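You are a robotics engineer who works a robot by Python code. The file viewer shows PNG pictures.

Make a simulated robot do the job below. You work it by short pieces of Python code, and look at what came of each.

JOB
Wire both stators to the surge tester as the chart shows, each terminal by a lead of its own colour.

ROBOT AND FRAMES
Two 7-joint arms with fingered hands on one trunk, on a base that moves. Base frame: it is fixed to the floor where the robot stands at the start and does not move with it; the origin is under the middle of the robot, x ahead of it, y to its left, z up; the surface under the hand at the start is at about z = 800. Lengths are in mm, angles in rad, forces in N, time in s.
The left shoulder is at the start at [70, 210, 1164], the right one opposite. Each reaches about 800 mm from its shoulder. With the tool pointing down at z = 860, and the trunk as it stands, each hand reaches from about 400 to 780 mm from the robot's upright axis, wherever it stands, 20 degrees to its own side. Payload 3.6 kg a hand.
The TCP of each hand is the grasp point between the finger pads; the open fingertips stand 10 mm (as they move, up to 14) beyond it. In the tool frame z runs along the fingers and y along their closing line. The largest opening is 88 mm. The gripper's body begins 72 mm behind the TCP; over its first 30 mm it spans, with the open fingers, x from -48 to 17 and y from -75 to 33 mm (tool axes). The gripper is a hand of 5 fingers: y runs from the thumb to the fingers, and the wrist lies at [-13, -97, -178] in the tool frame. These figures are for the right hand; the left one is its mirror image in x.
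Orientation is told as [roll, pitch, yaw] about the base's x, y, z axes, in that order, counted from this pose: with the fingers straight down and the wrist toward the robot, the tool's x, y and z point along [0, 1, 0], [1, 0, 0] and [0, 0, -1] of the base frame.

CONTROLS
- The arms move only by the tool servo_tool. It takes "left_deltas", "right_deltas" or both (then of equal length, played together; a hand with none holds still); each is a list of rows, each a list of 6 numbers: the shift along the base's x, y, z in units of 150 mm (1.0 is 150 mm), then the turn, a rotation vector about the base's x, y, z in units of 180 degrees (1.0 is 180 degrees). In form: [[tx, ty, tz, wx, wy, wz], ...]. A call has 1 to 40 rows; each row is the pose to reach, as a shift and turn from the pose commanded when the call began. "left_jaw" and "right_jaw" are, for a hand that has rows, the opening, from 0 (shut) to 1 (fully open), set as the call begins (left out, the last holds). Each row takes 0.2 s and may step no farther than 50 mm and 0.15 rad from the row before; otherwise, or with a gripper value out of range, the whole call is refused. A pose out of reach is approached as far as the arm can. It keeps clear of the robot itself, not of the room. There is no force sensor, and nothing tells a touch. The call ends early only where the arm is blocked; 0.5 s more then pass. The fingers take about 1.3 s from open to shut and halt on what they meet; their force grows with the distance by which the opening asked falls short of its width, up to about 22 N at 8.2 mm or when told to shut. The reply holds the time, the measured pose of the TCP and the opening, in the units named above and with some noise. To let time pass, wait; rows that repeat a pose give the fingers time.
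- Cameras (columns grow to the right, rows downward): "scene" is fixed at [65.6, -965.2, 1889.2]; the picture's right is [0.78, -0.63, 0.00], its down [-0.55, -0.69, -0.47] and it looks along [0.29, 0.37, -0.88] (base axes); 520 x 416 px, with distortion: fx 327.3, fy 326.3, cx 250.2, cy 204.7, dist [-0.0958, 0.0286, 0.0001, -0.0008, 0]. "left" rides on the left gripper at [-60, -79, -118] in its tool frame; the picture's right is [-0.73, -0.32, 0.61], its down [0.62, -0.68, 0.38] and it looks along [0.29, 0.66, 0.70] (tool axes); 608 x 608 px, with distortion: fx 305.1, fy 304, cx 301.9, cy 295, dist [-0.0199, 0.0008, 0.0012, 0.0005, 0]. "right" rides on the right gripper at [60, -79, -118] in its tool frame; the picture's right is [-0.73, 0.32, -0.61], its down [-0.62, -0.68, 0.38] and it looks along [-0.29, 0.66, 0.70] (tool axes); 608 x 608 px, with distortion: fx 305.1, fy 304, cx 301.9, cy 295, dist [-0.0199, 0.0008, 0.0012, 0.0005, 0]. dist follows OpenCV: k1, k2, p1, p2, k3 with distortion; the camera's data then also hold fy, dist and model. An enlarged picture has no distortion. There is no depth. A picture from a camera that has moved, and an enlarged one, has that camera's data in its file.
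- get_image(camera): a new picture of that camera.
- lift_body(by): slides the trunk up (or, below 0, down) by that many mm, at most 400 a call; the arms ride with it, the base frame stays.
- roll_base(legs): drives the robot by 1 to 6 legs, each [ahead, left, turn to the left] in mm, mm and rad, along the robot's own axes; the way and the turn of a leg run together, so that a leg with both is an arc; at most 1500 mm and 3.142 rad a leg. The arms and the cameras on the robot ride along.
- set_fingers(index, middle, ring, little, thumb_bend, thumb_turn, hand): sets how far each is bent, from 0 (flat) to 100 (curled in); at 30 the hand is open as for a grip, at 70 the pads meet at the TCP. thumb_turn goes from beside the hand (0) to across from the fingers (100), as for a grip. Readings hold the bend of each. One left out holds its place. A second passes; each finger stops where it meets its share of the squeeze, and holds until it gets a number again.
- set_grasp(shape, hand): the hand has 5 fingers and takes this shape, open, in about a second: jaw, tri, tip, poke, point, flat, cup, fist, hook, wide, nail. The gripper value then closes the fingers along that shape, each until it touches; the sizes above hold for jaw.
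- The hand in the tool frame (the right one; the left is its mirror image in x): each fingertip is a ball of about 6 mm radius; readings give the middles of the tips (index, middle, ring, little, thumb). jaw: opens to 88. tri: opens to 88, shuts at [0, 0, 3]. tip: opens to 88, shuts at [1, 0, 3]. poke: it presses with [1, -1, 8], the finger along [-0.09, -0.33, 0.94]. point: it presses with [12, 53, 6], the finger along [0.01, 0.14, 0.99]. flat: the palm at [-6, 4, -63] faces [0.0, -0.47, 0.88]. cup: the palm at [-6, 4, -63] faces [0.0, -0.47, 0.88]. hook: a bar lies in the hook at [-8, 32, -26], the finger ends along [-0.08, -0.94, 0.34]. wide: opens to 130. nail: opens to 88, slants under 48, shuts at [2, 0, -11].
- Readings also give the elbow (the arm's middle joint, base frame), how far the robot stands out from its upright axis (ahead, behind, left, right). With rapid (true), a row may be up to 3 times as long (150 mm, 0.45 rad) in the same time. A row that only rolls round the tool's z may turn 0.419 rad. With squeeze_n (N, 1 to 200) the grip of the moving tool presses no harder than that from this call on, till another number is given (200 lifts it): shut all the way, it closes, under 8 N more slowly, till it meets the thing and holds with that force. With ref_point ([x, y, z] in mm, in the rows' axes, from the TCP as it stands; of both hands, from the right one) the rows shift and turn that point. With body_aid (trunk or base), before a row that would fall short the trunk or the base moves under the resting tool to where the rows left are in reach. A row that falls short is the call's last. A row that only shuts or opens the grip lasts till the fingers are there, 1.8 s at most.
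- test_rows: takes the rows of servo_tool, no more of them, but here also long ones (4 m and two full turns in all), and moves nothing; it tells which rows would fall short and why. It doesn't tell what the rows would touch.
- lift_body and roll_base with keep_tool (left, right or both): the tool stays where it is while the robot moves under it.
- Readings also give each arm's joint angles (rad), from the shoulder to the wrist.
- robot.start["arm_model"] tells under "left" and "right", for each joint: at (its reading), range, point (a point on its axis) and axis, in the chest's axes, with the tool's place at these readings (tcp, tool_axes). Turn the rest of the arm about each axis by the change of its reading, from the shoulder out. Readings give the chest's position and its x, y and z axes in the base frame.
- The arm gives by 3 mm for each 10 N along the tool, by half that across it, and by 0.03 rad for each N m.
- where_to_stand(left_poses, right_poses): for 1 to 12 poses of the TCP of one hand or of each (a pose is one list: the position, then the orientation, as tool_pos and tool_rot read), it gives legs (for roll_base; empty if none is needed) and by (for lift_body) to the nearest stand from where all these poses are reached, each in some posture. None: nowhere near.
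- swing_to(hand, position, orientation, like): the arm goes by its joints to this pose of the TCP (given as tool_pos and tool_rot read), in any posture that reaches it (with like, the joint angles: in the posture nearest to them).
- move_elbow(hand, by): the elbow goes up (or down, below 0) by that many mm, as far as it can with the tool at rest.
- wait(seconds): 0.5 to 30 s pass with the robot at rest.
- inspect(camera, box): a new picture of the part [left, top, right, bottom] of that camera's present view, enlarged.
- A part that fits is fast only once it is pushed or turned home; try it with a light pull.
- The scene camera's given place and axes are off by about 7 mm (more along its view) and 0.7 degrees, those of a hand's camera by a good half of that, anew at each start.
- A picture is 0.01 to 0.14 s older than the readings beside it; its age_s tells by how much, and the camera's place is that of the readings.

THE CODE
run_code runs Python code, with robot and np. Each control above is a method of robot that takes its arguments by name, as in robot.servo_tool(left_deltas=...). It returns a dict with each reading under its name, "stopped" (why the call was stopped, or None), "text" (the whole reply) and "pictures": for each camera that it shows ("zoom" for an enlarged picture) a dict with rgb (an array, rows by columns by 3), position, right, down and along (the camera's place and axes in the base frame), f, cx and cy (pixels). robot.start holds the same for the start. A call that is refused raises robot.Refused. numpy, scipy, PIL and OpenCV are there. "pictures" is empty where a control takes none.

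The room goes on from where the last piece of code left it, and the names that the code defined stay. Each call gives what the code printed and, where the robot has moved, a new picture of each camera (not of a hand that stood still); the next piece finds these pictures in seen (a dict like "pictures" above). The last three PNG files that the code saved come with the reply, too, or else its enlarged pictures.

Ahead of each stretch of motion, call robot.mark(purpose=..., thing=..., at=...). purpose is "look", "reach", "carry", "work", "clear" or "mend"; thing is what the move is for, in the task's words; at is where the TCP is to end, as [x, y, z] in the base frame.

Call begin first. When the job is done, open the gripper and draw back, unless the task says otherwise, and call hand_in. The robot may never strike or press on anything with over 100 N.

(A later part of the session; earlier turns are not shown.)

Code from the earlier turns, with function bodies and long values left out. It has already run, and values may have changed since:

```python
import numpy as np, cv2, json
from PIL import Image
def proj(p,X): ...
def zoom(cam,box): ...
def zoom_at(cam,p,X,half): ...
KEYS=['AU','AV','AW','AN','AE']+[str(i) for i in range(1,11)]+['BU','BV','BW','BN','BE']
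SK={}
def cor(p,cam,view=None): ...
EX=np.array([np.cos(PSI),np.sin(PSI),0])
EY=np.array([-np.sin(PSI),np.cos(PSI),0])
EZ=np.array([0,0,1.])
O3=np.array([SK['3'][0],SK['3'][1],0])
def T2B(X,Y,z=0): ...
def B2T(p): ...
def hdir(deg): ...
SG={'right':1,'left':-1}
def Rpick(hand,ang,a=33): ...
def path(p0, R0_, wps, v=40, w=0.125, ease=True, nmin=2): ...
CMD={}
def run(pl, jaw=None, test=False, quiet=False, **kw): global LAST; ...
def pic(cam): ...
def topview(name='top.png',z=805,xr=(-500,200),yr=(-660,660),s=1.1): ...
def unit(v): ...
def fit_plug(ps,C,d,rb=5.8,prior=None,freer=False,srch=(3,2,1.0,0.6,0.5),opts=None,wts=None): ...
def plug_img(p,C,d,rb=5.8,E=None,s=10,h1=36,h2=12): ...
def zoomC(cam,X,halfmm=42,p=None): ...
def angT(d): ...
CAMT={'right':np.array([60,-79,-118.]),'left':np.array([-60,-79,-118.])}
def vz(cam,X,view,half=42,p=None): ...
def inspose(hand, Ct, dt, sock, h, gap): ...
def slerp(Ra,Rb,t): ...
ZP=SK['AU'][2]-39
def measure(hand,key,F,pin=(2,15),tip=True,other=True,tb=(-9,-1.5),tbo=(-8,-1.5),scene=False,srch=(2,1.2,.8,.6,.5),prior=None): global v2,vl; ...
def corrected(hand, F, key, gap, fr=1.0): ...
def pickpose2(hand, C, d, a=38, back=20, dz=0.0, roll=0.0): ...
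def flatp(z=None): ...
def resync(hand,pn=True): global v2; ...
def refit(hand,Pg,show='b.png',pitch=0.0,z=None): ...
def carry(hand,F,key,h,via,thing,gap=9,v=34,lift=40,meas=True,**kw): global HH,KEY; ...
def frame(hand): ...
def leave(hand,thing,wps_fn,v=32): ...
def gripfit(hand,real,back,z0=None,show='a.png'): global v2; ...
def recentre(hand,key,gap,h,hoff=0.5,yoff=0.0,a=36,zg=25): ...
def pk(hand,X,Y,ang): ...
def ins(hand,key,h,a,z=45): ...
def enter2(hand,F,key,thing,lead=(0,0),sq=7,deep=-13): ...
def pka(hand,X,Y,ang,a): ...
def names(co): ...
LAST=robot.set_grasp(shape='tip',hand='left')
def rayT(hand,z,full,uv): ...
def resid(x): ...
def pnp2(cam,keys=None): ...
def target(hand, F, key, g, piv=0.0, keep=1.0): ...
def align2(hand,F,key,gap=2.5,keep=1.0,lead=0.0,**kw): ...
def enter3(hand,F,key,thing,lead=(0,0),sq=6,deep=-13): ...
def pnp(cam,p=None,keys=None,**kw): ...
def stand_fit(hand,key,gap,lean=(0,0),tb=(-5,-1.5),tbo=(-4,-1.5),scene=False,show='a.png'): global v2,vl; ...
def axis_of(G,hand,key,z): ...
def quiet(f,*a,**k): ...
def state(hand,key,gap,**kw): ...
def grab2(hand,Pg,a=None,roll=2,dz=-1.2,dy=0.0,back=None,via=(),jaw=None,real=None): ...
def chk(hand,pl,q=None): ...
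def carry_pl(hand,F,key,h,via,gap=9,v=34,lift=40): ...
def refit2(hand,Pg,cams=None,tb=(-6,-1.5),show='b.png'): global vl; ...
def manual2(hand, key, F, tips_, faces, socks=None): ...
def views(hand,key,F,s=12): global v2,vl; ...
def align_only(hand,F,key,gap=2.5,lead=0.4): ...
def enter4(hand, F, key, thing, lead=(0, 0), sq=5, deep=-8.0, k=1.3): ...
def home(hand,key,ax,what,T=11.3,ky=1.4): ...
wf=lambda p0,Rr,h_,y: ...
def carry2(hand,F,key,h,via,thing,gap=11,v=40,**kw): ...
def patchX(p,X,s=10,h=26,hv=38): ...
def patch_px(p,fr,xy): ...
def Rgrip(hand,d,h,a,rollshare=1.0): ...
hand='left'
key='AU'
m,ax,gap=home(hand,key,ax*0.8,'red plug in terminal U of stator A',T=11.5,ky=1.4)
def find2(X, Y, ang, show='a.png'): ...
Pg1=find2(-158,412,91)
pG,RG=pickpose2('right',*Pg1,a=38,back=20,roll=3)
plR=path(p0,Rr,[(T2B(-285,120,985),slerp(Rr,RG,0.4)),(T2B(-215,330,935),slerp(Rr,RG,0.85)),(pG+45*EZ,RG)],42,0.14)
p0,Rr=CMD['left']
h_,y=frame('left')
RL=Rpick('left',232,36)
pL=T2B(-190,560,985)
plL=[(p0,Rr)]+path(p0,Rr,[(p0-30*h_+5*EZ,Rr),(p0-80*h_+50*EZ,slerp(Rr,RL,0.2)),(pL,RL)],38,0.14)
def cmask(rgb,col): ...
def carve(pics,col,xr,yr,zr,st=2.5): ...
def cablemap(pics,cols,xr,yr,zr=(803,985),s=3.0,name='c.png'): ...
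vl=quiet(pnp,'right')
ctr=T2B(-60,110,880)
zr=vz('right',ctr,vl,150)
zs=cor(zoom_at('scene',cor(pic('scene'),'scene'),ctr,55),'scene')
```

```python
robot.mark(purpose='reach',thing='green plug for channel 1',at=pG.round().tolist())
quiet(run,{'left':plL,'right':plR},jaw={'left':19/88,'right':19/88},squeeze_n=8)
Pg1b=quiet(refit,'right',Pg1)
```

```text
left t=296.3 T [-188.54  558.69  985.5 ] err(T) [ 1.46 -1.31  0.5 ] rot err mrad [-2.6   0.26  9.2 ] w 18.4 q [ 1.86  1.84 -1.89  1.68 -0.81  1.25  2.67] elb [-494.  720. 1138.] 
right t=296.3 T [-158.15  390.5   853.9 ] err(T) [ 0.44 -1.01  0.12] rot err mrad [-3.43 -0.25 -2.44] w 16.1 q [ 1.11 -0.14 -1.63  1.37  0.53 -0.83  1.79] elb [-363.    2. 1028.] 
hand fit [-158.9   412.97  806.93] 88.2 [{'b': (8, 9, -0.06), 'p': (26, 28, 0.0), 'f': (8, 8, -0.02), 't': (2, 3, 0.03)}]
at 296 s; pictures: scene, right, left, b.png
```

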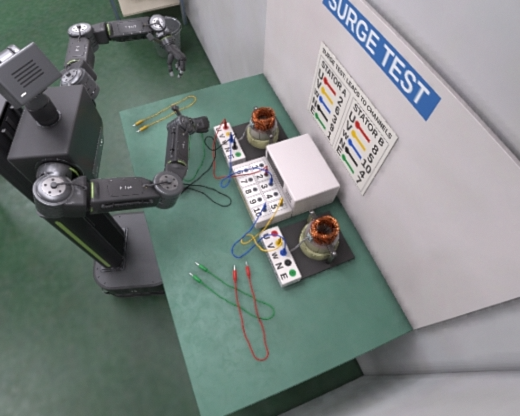

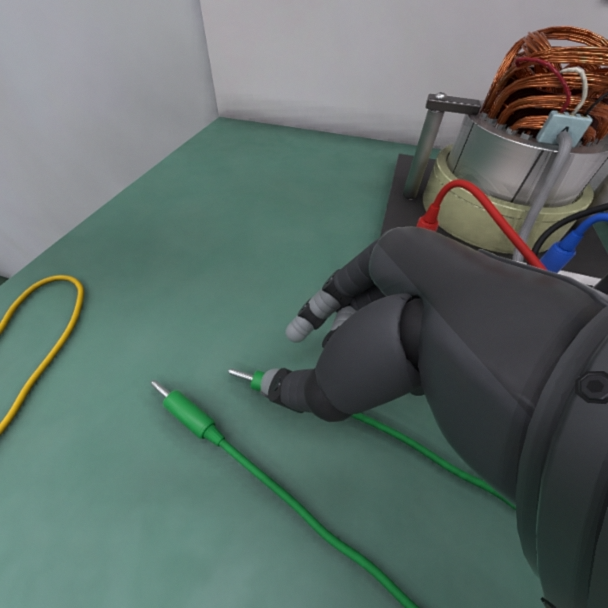

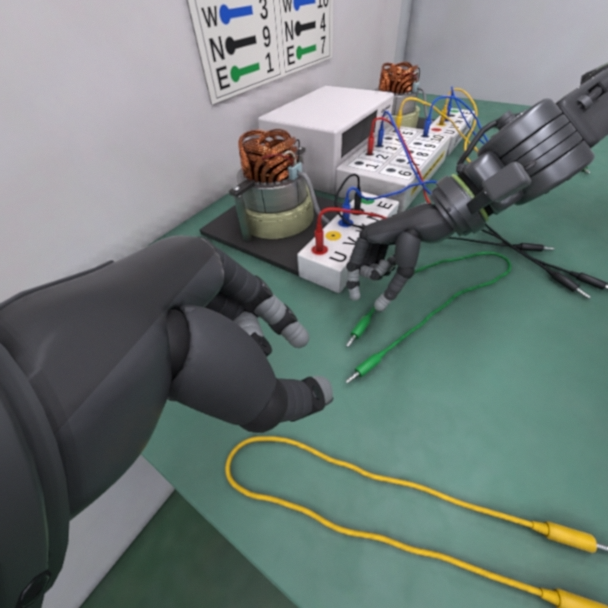

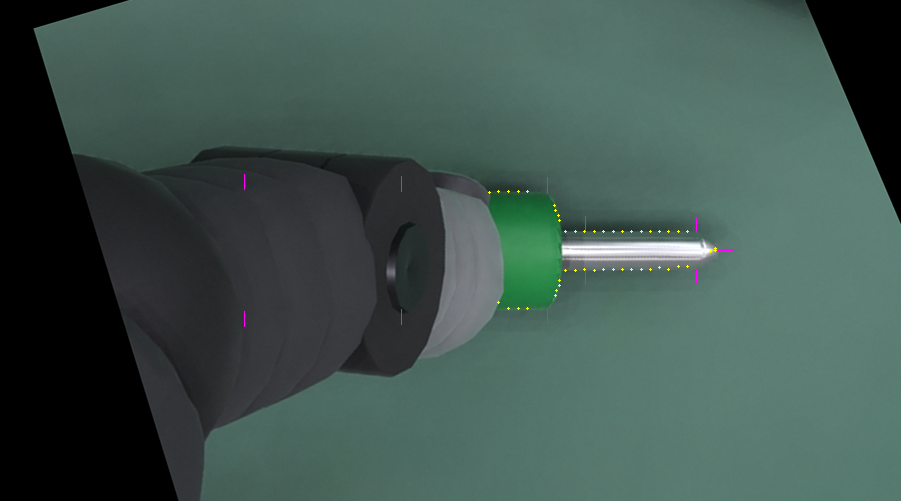

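```python
F=quiet(grab2,'right',Pg1b,a=39,dz=-1.4,back=21)
```

```text
right t=297.8 T [-156.22  389.75  809.7 ] err(T) [ 3.02 -0.35  2.37] rot err mrad [  3.25 -10.62  -0.39] w 18.6 q [ 0.97 -0.15 -1.61  1.27  0.39 -0.73  1.76] elb [-386.   10.  990.] 
  open tips [1.4, 15.1, 2.6] [-0.1, -15.5, 3.6]
right t=298.9 T [-155.97  389.62  809.6 ] err(T) [ 3.27 -0.48  2.27] rot err mrad [  0.69 -11.83  -0.33] w 6.4 q [ 0.97 -0.15 -1.6   1.27  0.38 -0.73  1.77] elb [-386.   10.  990.] 
  shut tips [1.1, 10.3, 4.8] [0.8, -9.9, 2.0]
in hand C [14.86  1.14 17.83] d [0.763, 0.044, 0.645] a 40.2 skew 2.5 tip [28.59  1.92 29.45] [{'b': (20, 20, 0.03), 'p': (21, 28, 0.0), 'f': (8, 8, 0.02), 't': (1, 3, -0.57)}]
  grip 20.7 behind the face, off the line 1.9 axis z 806.8
at 299 s; pictures: scene, right, a.png
```

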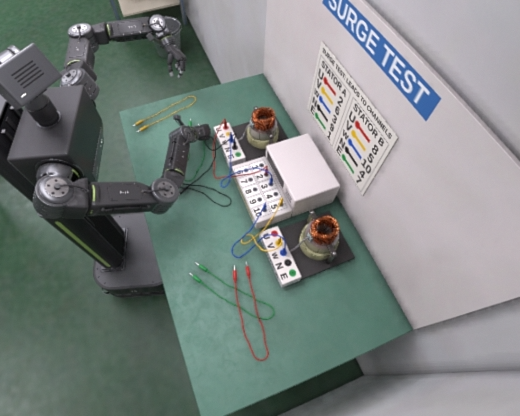

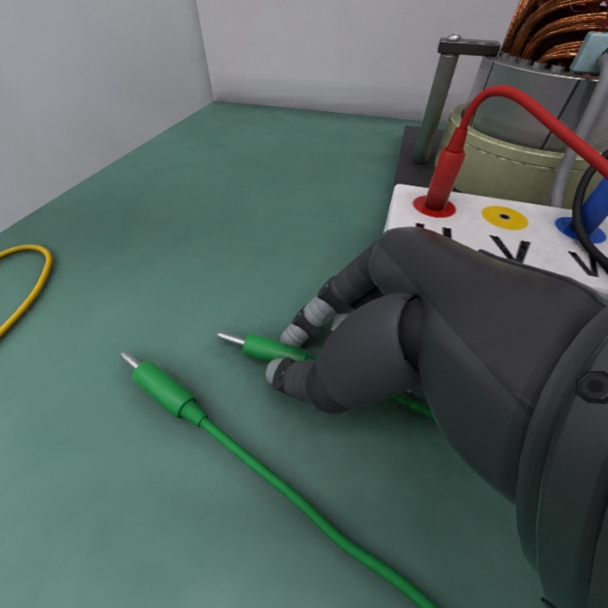

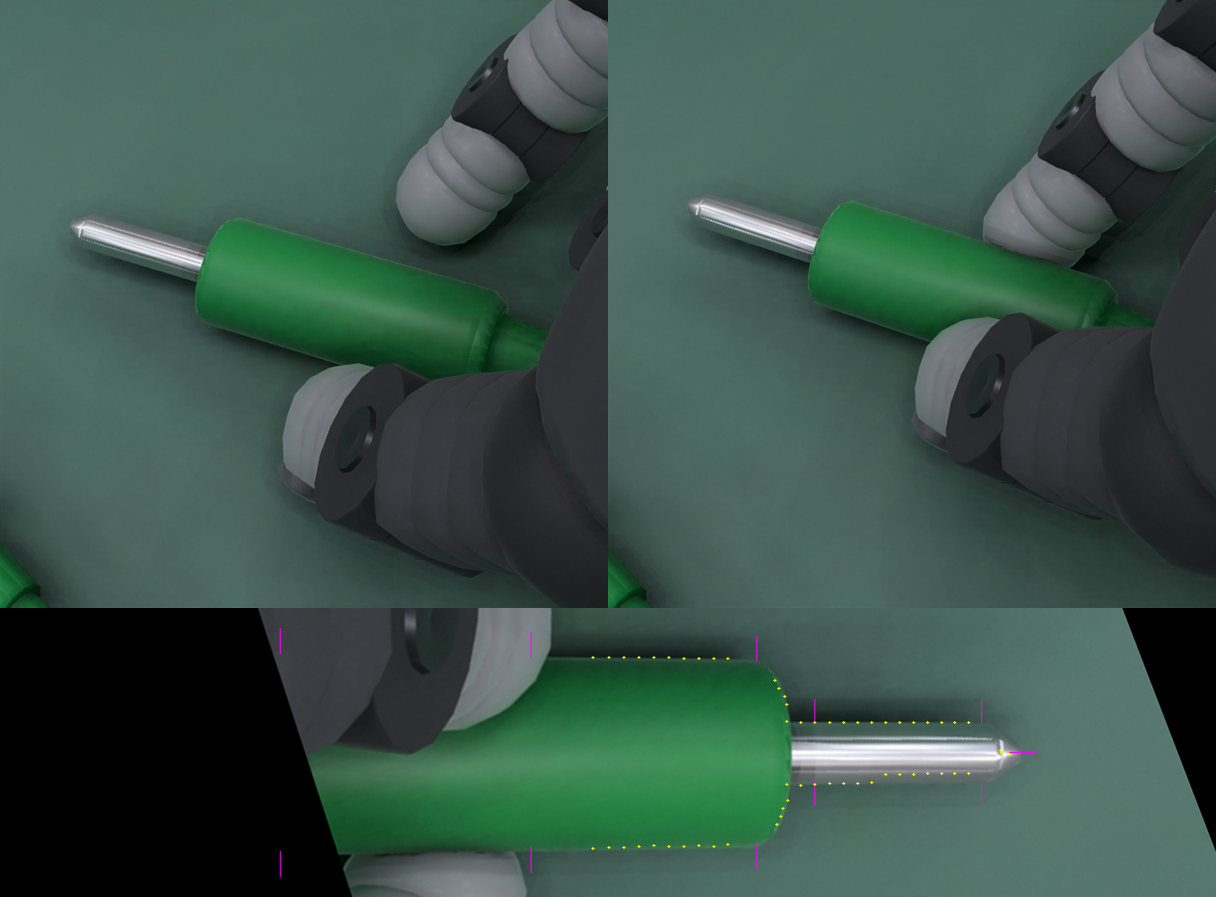

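```python
hand='right'; key='1'; thing='green plug into channel 1'
via=[(T2B(-172,345,905),0.12),(T2B(-150,215,970),0.55),((-45,40,35),0.95)]
print(chk(hand,carry_pl(hand,F,key,-42,via,11,44,35))[0])
F1=quiet(carry,hand,F,key,-42,via,thing,gap=10,v=44,lift=35,scene=False)
```

```text
[0.25 0.26 0.29 0.36 0.39 0.41 0.44 0.46 0.47 0.45 0.43 0.42 0.41 0.41 0.41 0.46 0.51 0.53]
18 rows: every row is in reach
right t=303.1 T [ -0.21  93.01 912.  ] err(T) [0.45 2.   0.19] rot err mrad [2.55 4.36 3.02] w 2.2 q [ 1.6   0.1  -2.01  1.32  0.56 -0.77  0.46] elb [-347.  -83. 1154.] 
  tips [1.6, 8.7, 3.8] [-0.5, -10.0, 3.0]
in hand [14.77  0.69 18.93] a 37.7 skew 1.7 [{'b': (12, 16, 0.16), 'p': (28, 28, 0.04), 'f': (8, 8, 0.06), 't': (0, 3, 0.64)}, {'b': (11, 14, -0.14), 'p': (24, 28, -0.1), 'f': (8, 8, -0.13), 't': (0, 3, 0.41)}]
TIP-SOCKET X -0.71 Y 0.98 z 9.51 | lean X -2.7 Y 1.1 deg | face gap 27.48
at 303 s; pictures: scene, right, a.png
```

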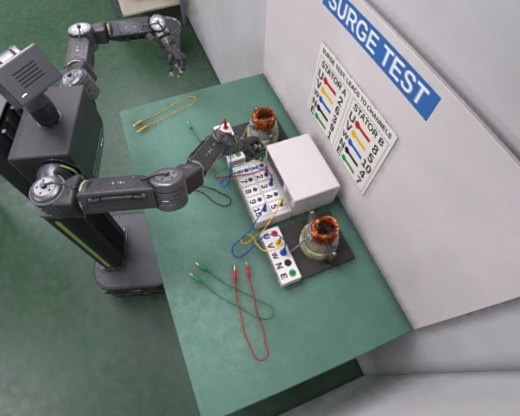

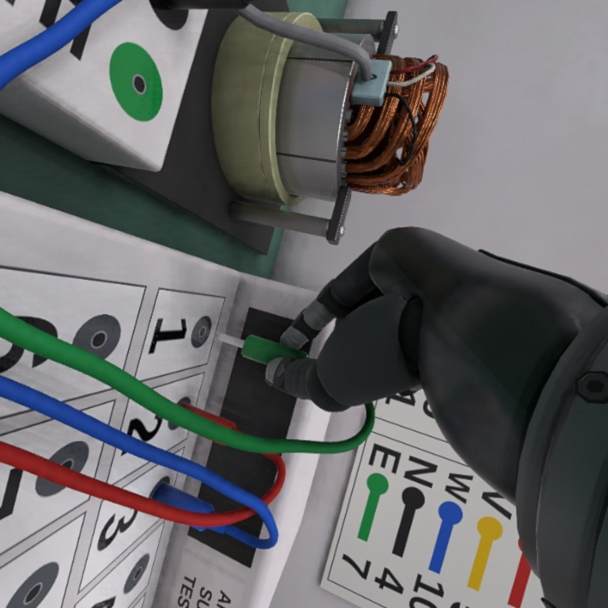

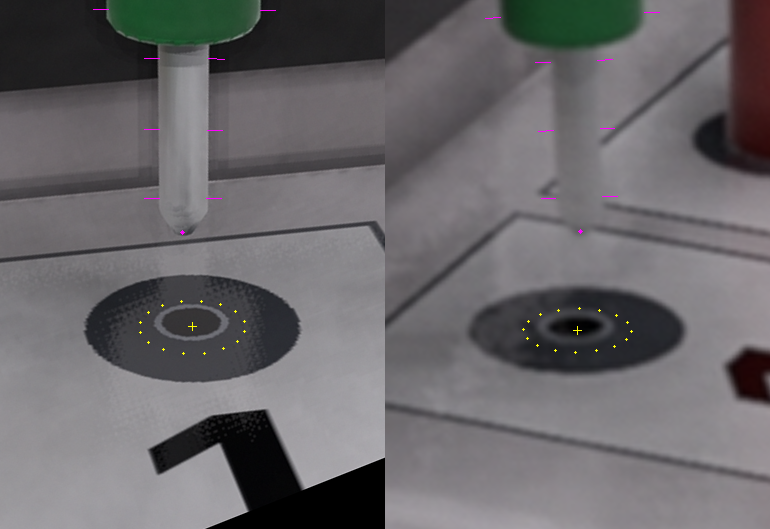

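```python
def enter5(hand,F,key,thing,deep=-7.5,k=1.2):
    robot.mark(purpose='work',thing=thing,at=corrected(hand,F,key,-18)[0].round().tolist())
    l=-(k-1)*F['e']*[1,1,0]; gs=([4.0] if F['e'][2]>6 else [])+[1.0,-3.5,deep]
    run({hand:[(p+l,R) for p,R in [corrected(hand,F,key,g) for g in gs]]})
quiet(enter5,hand,F1,key,thing)
m,ax,gap=quiet(state,hand,key,12)
```

```text
right t=304.3 T [ -0.12  93.04 894.7 ] err(T) [1.65 2.38 0.13] rot err mrad [2.81 3.18 6.82] w 2.5 q [ 1.54  0.09 -2.03  1.3   0.41 -0.79  0.55] elb [-349.  -80. 1140.] 
pinch rel socket h -3.2 y 0.8 z 32.1 gap [4.65 5.   5.25 5.25 5.   4.65] [-0.8, 9.6, 4.5] [-1.4, -10.0, 2.3]
gap 12.2, top leans h 1.5 y 2.2 deg [{'b': (12, 20, 0.01), 'p': (13, 16, 0.02), 'f': (8, 8, -0.01)}, {'b': (17, 20, -0.18), 'p': (12, 16, 0.02), 'f': (7, 8, 0.0)}]
axis at the pinch h 1.0 y 1.4
at 304 s; pictures: scene, right, a.png
```

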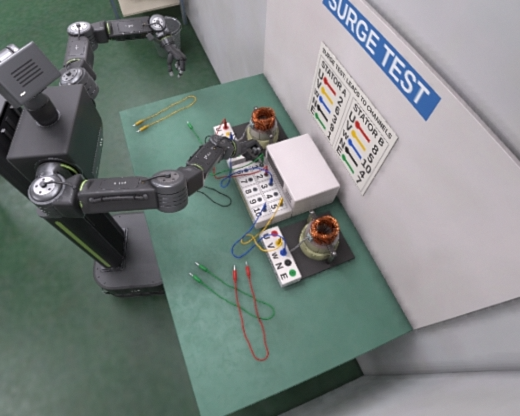

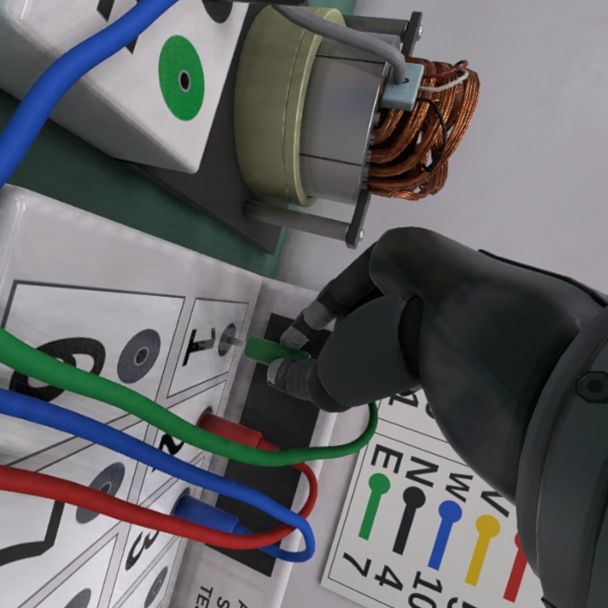

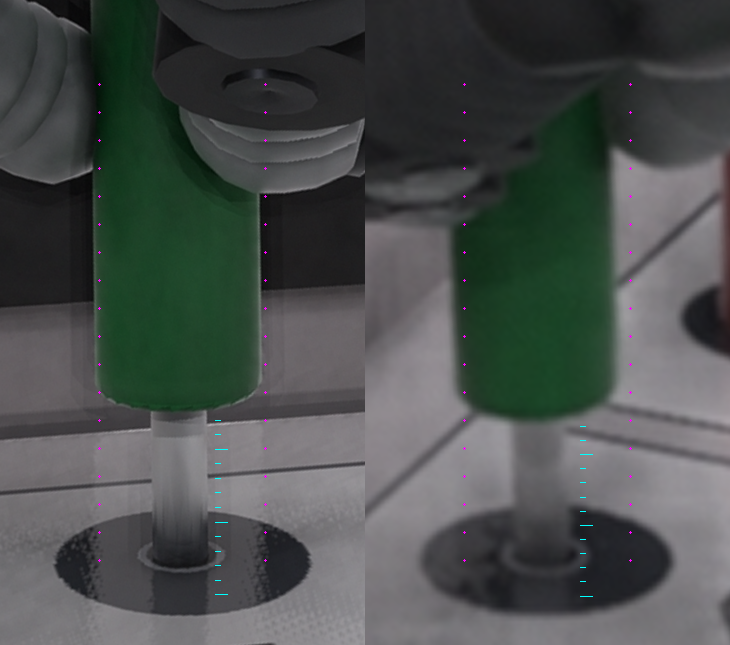

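```python
m=quiet(recentre,hand,key,12.2,-42,hoff=0.0,yoff=-0.5,a=52,zg=24)
m,ax,gap=quiet(state,hand,key,12.2)
```

```text
right t=306.6 T [  3.42  89.24 897.7 ] err(T) [ 3.29  2.12 -1.42] rot err mrad [-0.66  3.6   8.03] w 18.8 q [ 1.58  0.12 -2.    1.23  0.79 -0.61  0.36] elb [-349.  -91. 1154.] 
pinch rel socket h 0.7 y -0.5 z 34.0 gap [7.45 6.15 4.15 4.05 7.2  7.4 ] [0.2, 16.2, 3.0] [-0.2, -16.1, 3.8]
pinch rel socket h 0.7 y -0.5 z 34.0 gap [7.5  5.05 4.15 4.05 7.75 7.45] [0.2, 16.2, 3.0] [-0.2, -16.1, 3.8]
gap 12.2, top leans h 0.8 y -2.5 deg [{'b': (16, 24, -0.05), 'p': (12, 15, -0.09), 'f': (6, 8, 0.09)}, {'b': (15, 24, -0.16), 'p': (11, 13, -0.0), 'f': (8, 8, -0.06)}]
axis at the pinch h 0.6 y -1.6
at 307 s; pictures: scene, right, a.png
```

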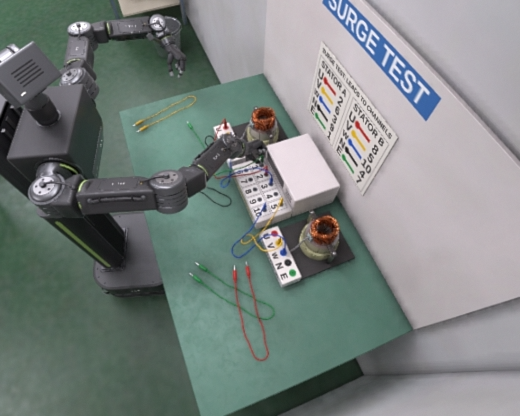

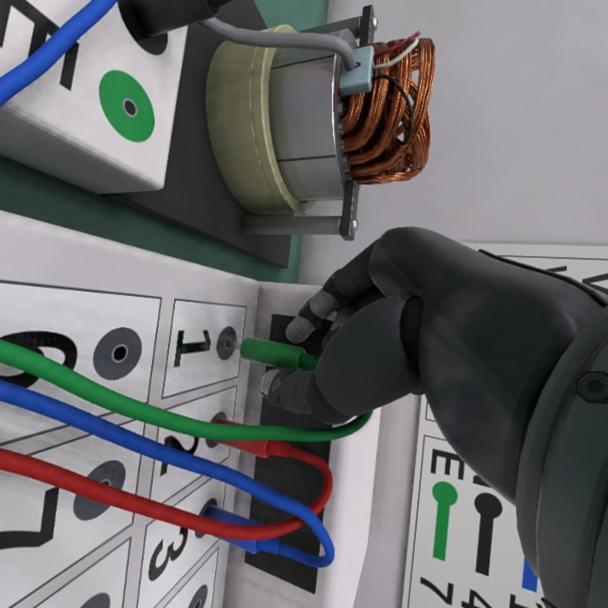

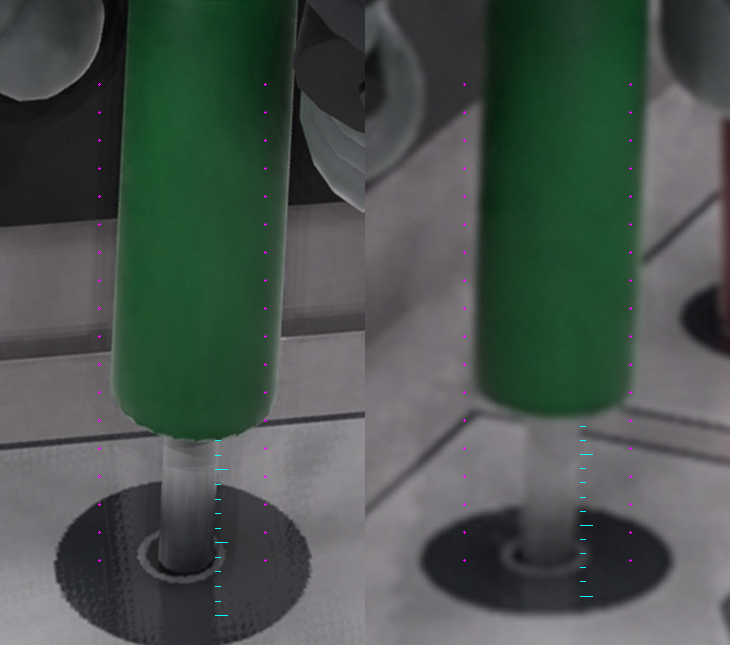

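```python
def close_push(hand,key,dh,dy,dz=0.0,T=9.5,bh=0.0,by=-0.6):
    p0,Rr=CMD[hand]; h_,y=frame(hand); pc=p0+dh*h_+dy*y+dz*EZ
    quiet(run,{hand:[(pc,Rr)]*3+[(pc+bh*h_-0.3*T*EZ+0.4*by*y,Rr),(pc+bh*h_-0.67*T*EZ+0.7*by*y,Rr),(pc+bh*h_-T*EZ+by*y,Rr)]},jaw={hand:0},squeeze_n=14)
    return quiet(state,hand,key,6)
m,ax,gap=close_push(hand,key,0.4,-0.4,dz=1.5,T=10.5)
```

```text
right t=308.5 T [  2.94  89.09 891.4 ] err(T) [3.19 2.97 1.28] rot err mrad [-1.39  0.86  8.03] w 3.8 q [ 1.57  0.12 -2.    1.22  0.77 -0.6   0.37] elb [-347.  -89. 1152.] 
pinch rel socket h 0.4 y -0.7 z 28.1 gap [ 6.5  -0.3   3.85  6.15  6.05  5.95] [0.7, 8.7, 4.1] [-0.2, -8.8, 2.9]
gap 6.2, top leans h 1.7 y -0.4 deg [{'b': (22, 24, -0.08), 'f': (7, 8, 0.18)}, {'b': (16, 24, -0.16), 'f': (8, 8, -0.05)}]
axis at the pinch h 1.0 y -0.3
at 309 s; pictures: scene, right, a.png
```

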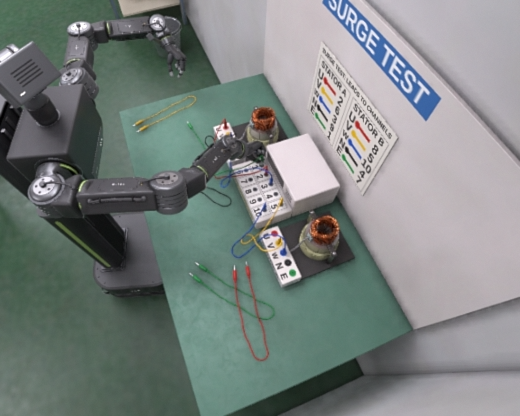

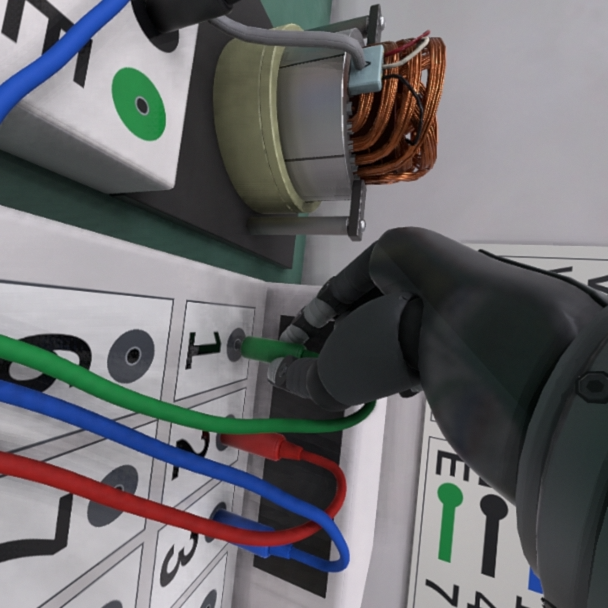

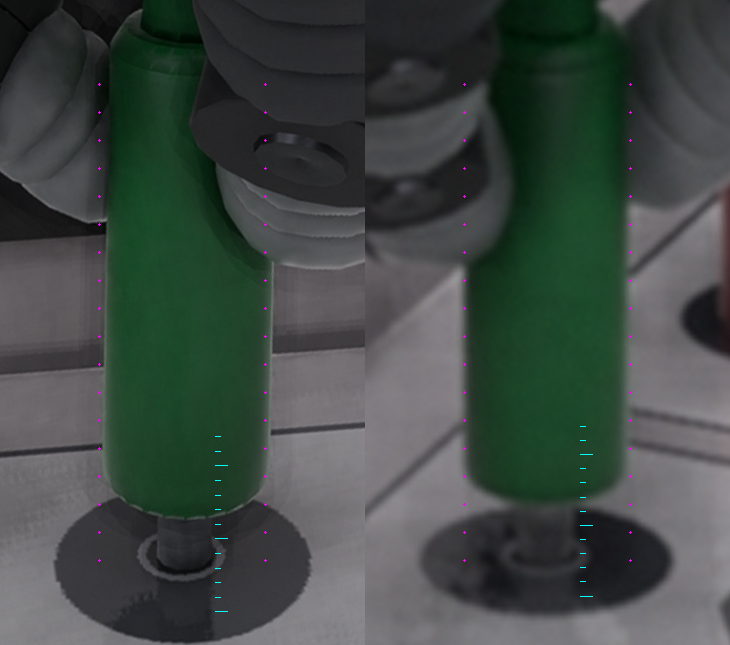

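```python
m,ax,gap=home(hand,key,ax,'green plug in channel 1',T=11.3,ky=1.3)
topview(z=ZP,xr=(-480,100),yr=(-150,650),s=1.4);
```

```text
right t=309.5 T [  1.03  90.15 884.  ] err(T) [2.64 4.12 5.18] rot err mrad [-0.09 -5.33  9.02] w 3.6 q [ 1.54  0.12 -2.    1.22  0.73 -0.6   0.39] elb [-349.  -88. 1143.] 
pinch rel socket h -1.2 y -1.5 z 20.5 gap [0.25 0.3  0.2  1.1  0.35 1.45] [0.7, 8.7, 4.1] [-0.4, -7.4, 1.7]
gap 0.3, top leans h -1.1 y -0.6 deg [{'b': (20, 20, -0.07), 'f': (8, 8, -0.0)}, {'b': (15, 20, -0.12), 'f': (5, 6, 0.02)}]
axis at the pinch h -0.6 y -0.3
right t=310.8 T [  2.18  88.85 885.9 ] err(T) [ 2.93  1.85 -2.92] rot err mrad [ 0.2   4.1  10.03] w 4.2 q [ 1.55  0.12 -2.    1.22  0.76 -0.6   0.37] elb [-352.  -90. 1148.] 
pinch rel socket h 0.1 y -1.0 z 22.9 gap [0.5  0.5  0.45 0.3  0.35 0.3 ] [0.0, 9.9, 4.1] [0.2, -10.3, 3.4]
at 311 s; pictures: scene, right, a.png, c.png, top.png
```

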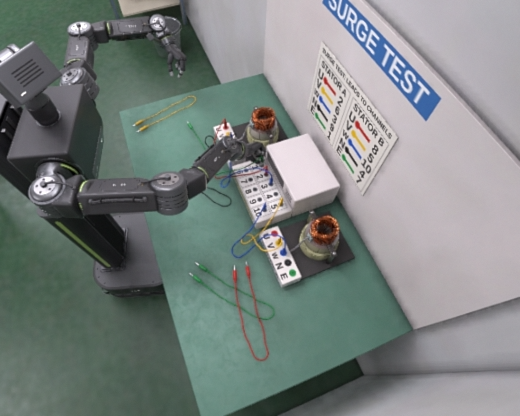

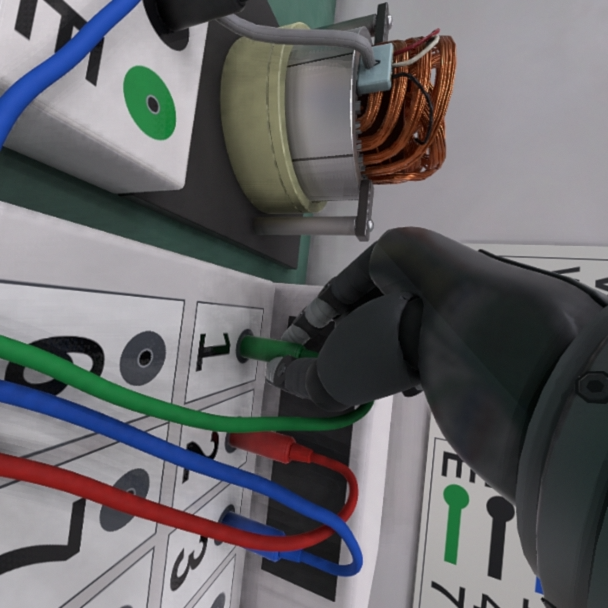

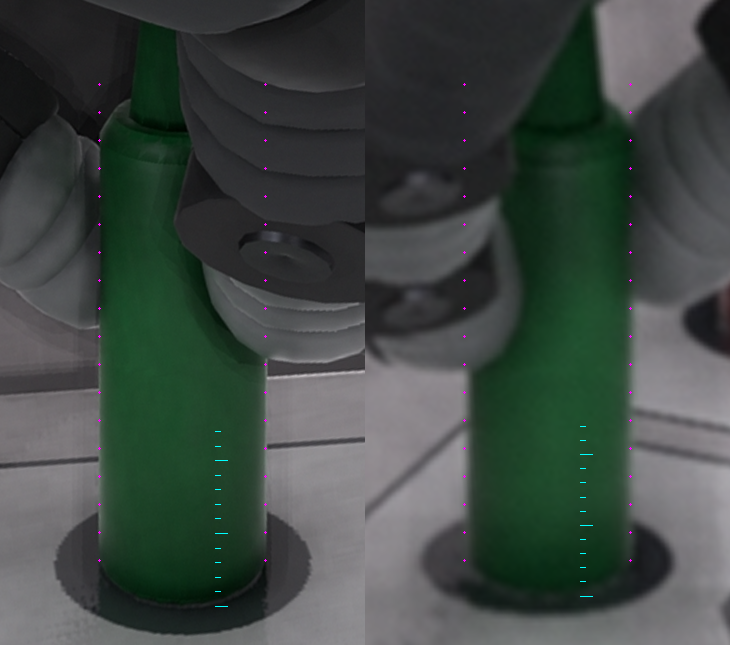

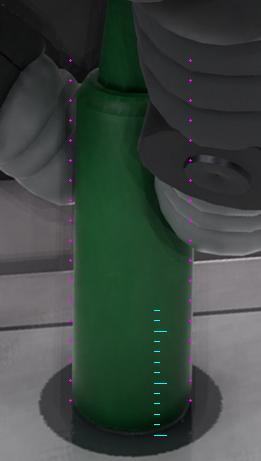

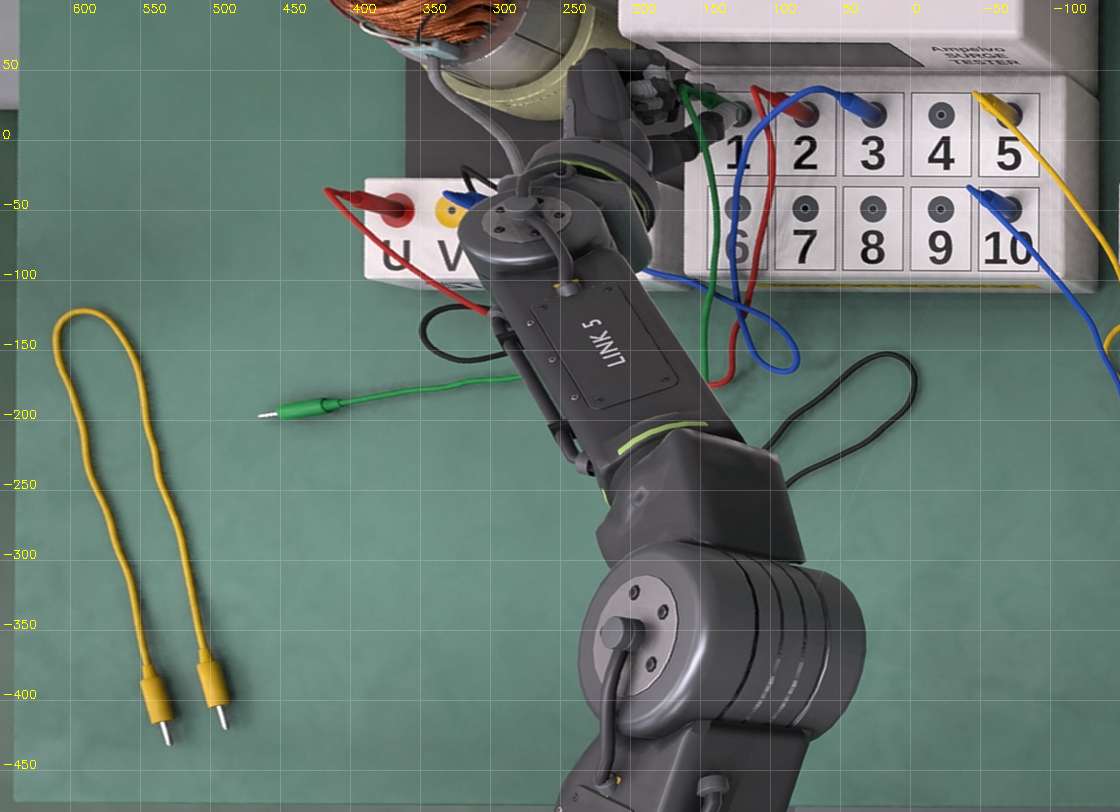

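```python
Pg2=find2(-195,449,99)
pG,RG=pickpose2('right',*Pg2,a=39,back=21,roll=1)
p0,Rr=CMD['right']; h_,y=frame('right')
wf=lambda p0,Rr,h_,y:[(p0-75*h_+70*EZ+8*y,slerp(Rr,RG,0.1)),(T2B(-165,280,985),slerp(Rr,RG,0.6)),(pG+45*EZ,RG)]
print(chk('right',path(p0,Rr,[(p0-30*h_+5*EZ,Rr)]+wf(p0,Rr,h_,y),40,0.14)+[(pG,RG)])[0])
quiet(leave,'right','green plug in channel 1',wf,v=40)
robot.mark(purpose='reach',thing='green plug for terminal E of stator A',at=pG.round().tolist())
Pg2b=quiet(refit2,'right',Pg2)
```

```text
scene fit [-194.38  447.71  806.93] 99.7 [{'b': (56, 56, 0.02), 'p': (12, 23, -0.17), 'f': (1, 1, 0.07), 't': (3, 3, -0.01)}]
[0.59 0.55 0.54 0.54 0.54 0.54 0.53 0.5  0.46 0.41 0.36 0.32 0.27 0.23 0.22 0.2 ]
16 rows: every row is in reach
right t=315.4 T [-185.51  425.49  854.7 ] err(T) [4.71 0.27 0.92] rot err mrad [ 1.84 -3.75  1.46] w 16.7 q [ 1.07 -0.18 -1.61  1.35  0.59 -0.73  1.58] elb [-371.   16. 1016.] 
fit [-194.07  446.29  807.64] 99.0 pitch -1.0 [{'b': (6, 6, 0.04), 'p': (22, 28, -0.02), 'f': (8, 8, 0.01)}, {'b': (54, 56, 0.05), 'p': (21, 28, -0.06), 'f': (1, 4, -0.13)}]
at 315 s; pictures: scene, right, a.png, b.png
```

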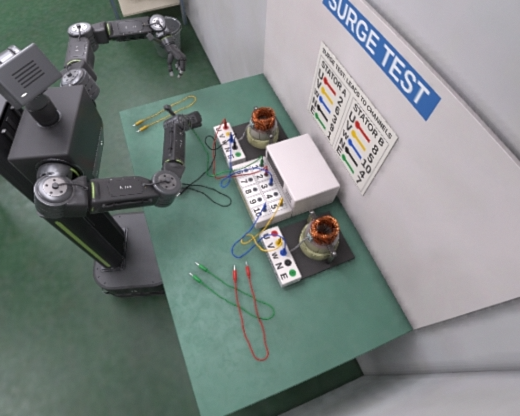

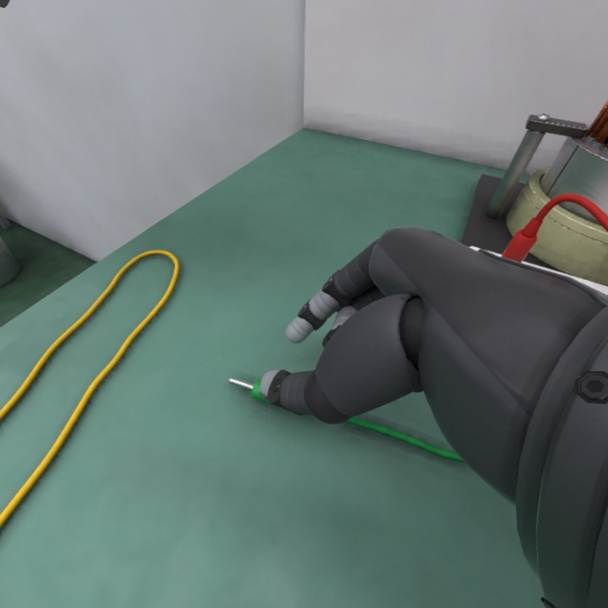

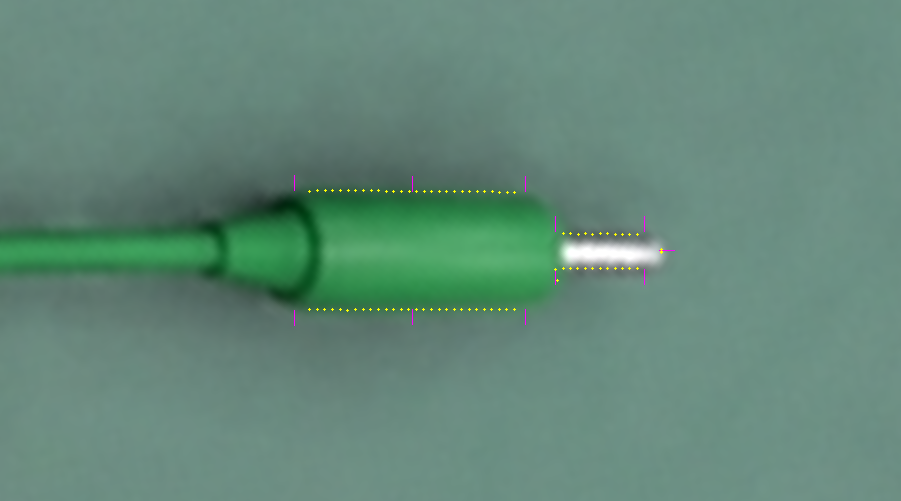

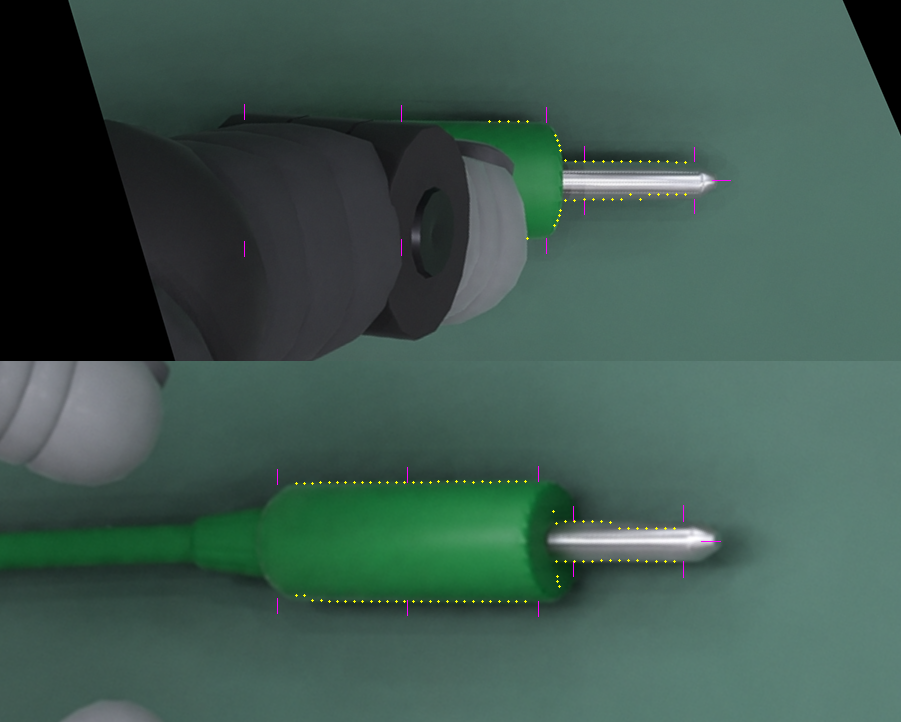

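```python
def grab3(hand,Pg,a=39,roll=0.5,dz=-1.4,press=1.3,dy=0.0,back=21,sq=4):
    pG,RG=pickpose2(hand,*Pg,a=a,back=back,roll=roll,dz=dz); pG=pG+dy*unit(RG[:,1]*[1,1,0]); p0,Rr=CMD[hand]
    pl=path(p0,Rr,[(pG+14*EZ,RG)],v=24,w=0.12,ease=False)+[(pG+5*EZ,RG),(pG,RG)]
    run({hand:pl}); print('  open tips',LAST[hand+'_fingertips'][0],LAST[hand+'_fingertips'][4])
    box=[200,290,330,420] if hand=='right' else [274,290,404,420]
    z0=zoom(hand,box)['rgb']
    run({hand:[(pG-press*EZ,RG)]*2},jaw={hand:0},squeeze_n=sq); print('  shut tips',LAST[hand+'_fingertips'][0],LAST[hand+'_fingertips'][4])
    return gripfit(hand,Pg,back,z0,'a.png')
Pg2c=(Pg2b[0]-0.4*EZ,unit(Pg2b[1]*[1,1,0]))
F=quiet(grab3,'right',Pg2c,dy=-1.0)
```

```text
right t=316.5 T [-190.14  423.57  809.5 ] err(T) [ 1.03 -0.02  1.83] rot err mrad [ 1.41 -6.02 -0.09] w 17.0 q [ 0.94 -0.19 -1.61  1.27  0.47 -0.66  1.56] elb [-388.   25.  987.] 
  open tips [-0.3, 14.6, 4.0] [1.8, -16.7, 3.0]
right t=317.6 T [-189.81  424.83  809.  ] err(T) [1.36 1.24 2.63] rot err mrad [ 1.1  -7.99 -0.09] w 6.3 q [ 0.94 -0.19 -1.61  1.26  0.47 -0.66  1.56] elb [-390.   27.  985.] 
  shut tips [1.1, 9.4, 3.2] [1.6, -9.9, 2.2]
in hand C [15.34 -0.35 17.57] d [0.781, -0.025, 0.625] a 38.7 skew -1.4 tip [29.39 -0.8  28.81] [{'b': (20, 20, -0.0), 'p': (26, 28, 0.0), 'f': (7, 8, 0.0), 't': (2, 3, 0.01)}]
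  grip 20.9 behind the face, off the line 2.0 axis z 806.3
at 318 s; pictures: scene, right, a.png
```

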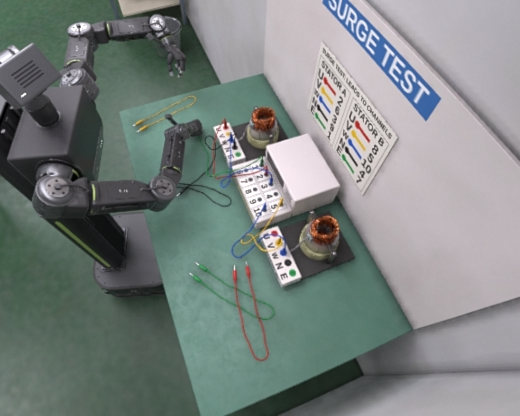

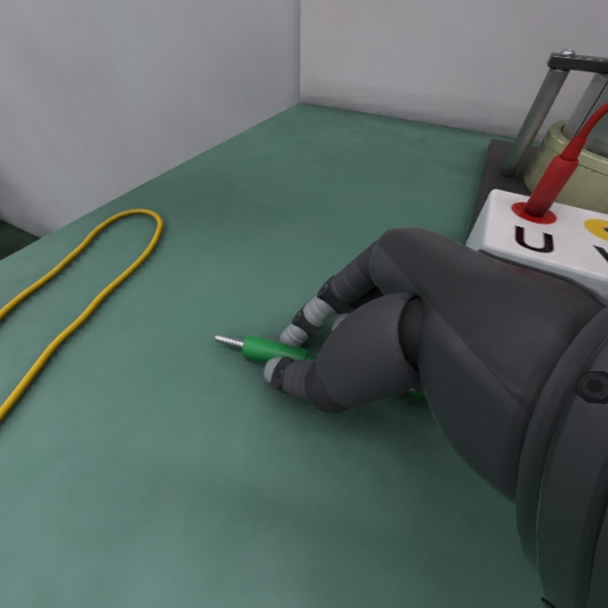

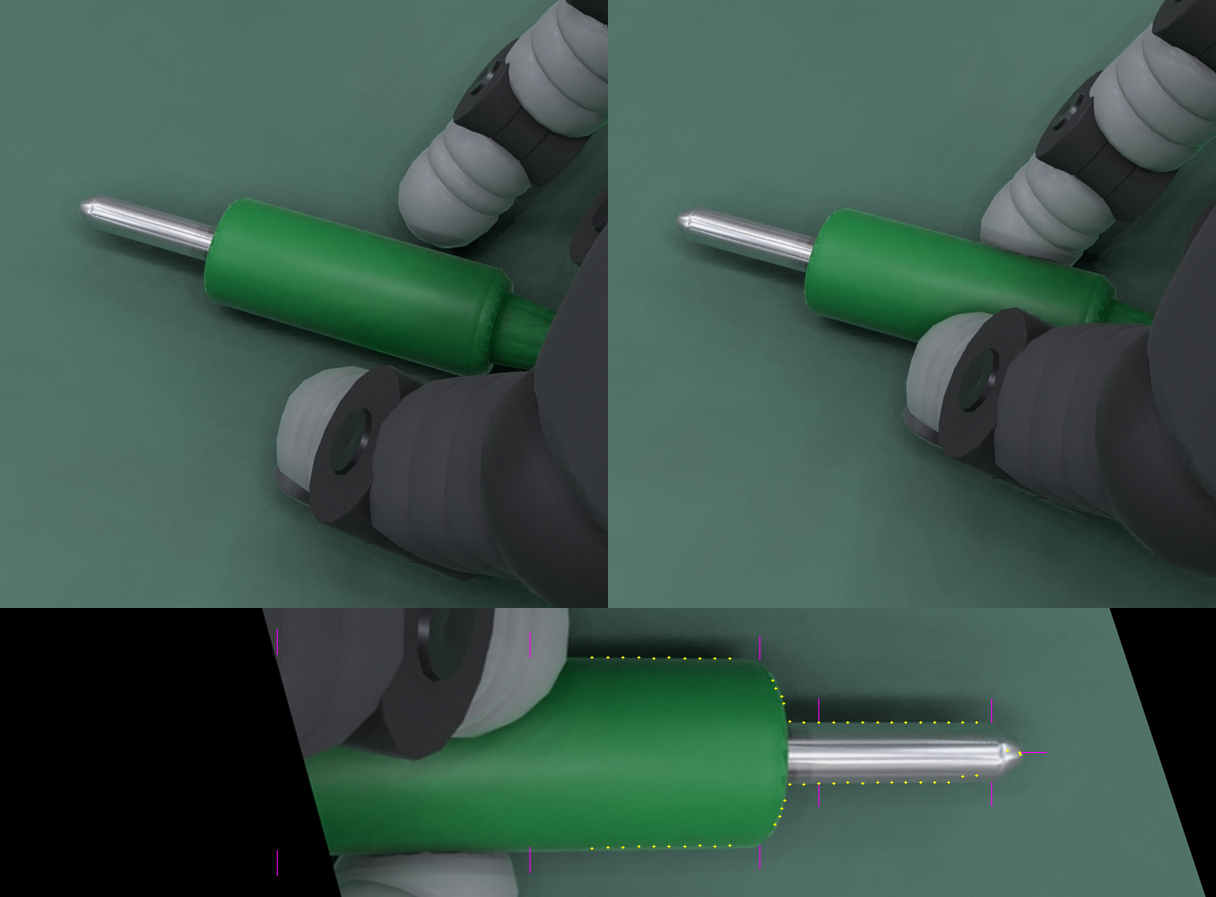

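```python
hand='right'; key='AE'; thing='green plug into terminal E of stator A'
def carry3(hand,F,key,h,via,thing,gap=10,v=45,lift=35,sq=3,w=0.145,**kw):
    p0,Rr=CMD[hand]; pH,RH=inspose(hand,F['Ct'],F['dt'],SK[key],h,gap)
    wps=[(p0+lift*EZ,Rr)]+[((p if not isinstance(p,tuple) else pH+p[0]*EX+p[1]*EY+p[2]*EZ),R if not np.isscalar(R) else slerp(Rr,RH,R)) for p,R in via]+[(pH,RH)]
    pl=path(p0,Rr,wps,v,w); print(chk(hand,pl)[0])
    if not run({hand:pl},test=True): return None
    robot.mark(purpose='carry',thing=thing,at=pH.round().tolist())
    run({hand:pl},squeeze_n=sq); print('  tips',LAST[hand+'_fingertips'][0],LAST[hand+'_fingertips'][4])
    G=measure(hand,key,F,srch=(3.5,2.5,1.8,1.2,.8,.6,.5),**kw); offline(hand,G); return G
def offline(hand,F):
    g=F['Ct']; dd=F['dt']; b=np.array([0.3*SG[hand],0,3.0]); t=(g-b)@dd; off=g-t*dd-b; print('  grip %.1f behind the face, off the line %.1f'%(t,off@unit(np.array([-SG[hand]*dd[2],0,abs(dd[0])]))))
via=[(T2B(-195,345,925),0.25),(T2B(-140,225,965),0.7),((3,0,48),1.0)]
F1=quiet(carry3,hand,F,key,8,via,thing)
```

```text
[0.22 0.24 0.31 0.39 0.46 0.5  0.55 0.6  0.65 0.69 0.69 0.71 0.77 0.76 0.75 0.74 0.73 0.72]
18 rows: every row is in reach
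right t=321.8 T [-63.2  181.45 895.3 ] err(T) [ 0.97  1.37 -1.59] rot err mrad [3.84 4.27 0.68] w 0.5 q [ 1.6   0.23 -2.09  1.45  0.43  0.01  0.14] elb [-363. -121. 1155.] 
  tips [1.1, 9.4, 3.2] [1.1, -10.2, 3.1]
in hand [14.98 -0.21 18.4 ] a 36.8 skew 0.2 [{'b': (16, 16, -0.0), 'p': (27, 28, -0.0), 'f': (8, 8, -0.04), 't': (0, 3, 0.35)}, {'b': (14, 14, -0.14), 'p': (21, 25, 0.04), 'f': (8, 8, 0.06), 't': (2, 3, 0.23)}]
TIP-SOCKET X -0.67 Y 2.15 z 8.42 | lean X -2.5 Y 1.5 deg | face gap 26.40
  grip 21.0 behind the face, off the line 3.5
at 322 s; pictures: scene, right, a.png
```

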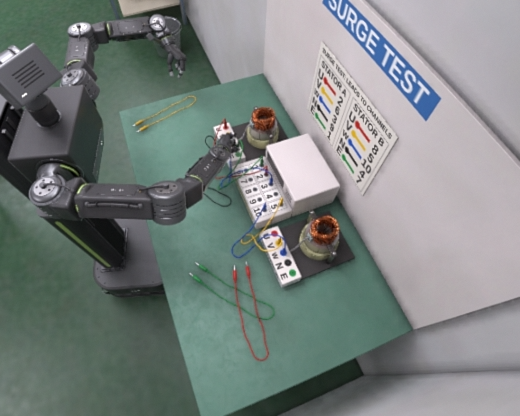

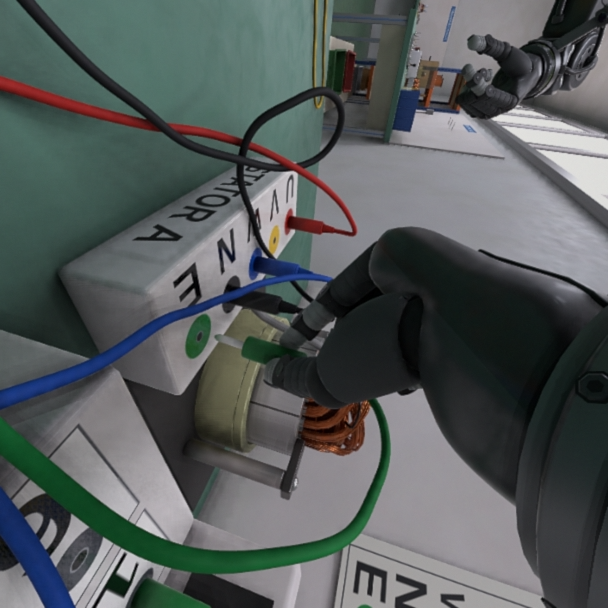

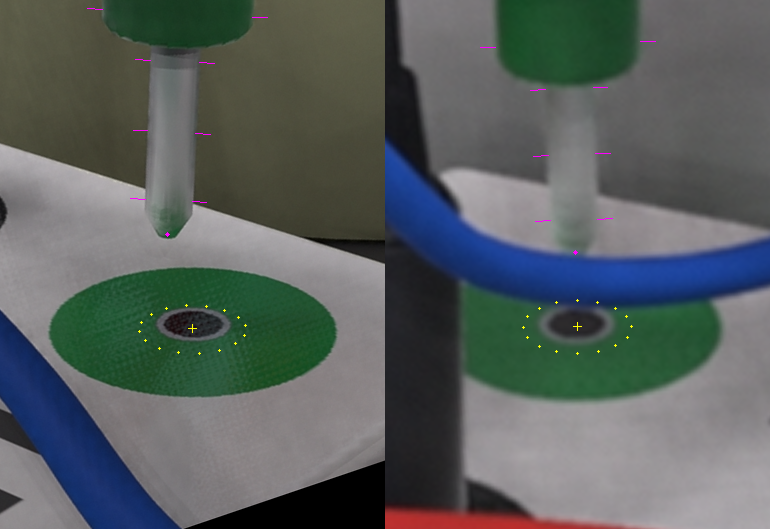

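```python
quiet(enter5,hand,F1,key,thing,k=1.2)
m,ax,gap=quiet(state,hand,key,12)
```

```text
right t=323.0 T [-66.38 179.58 879.3 ] err(T) [-1.19  1.03 -1.48] rot err mrad [3.46 4.85 1.15] w 0.5 q [ 1.52  0.25 -2.04  1.46  0.37 -0.04  0.08] elb [-363. -125. 1132.] 
pinch rel socket h -5.2 y -1.0 z 31.7 gap [5.3  5.55 5.8  5.8  5.55 5.25] [1.1, 9.4, 3.2] [0.0, -10.2, 3.2]
gap 12.0, top leans h -2.4 y -1.7 deg [{'b': (16, 20, -0.1), 'p': (13, 16, 0.02), 'f': (4, 8, 0.4)}, {'b': (11, 20, -0.2), 'p': (2, 7, -0.23), 'f': (8, 8, 0.03)}]
axis at the pinch h -1.4 y -1.1
at 323 s; pictures: scene, right, a.png
```

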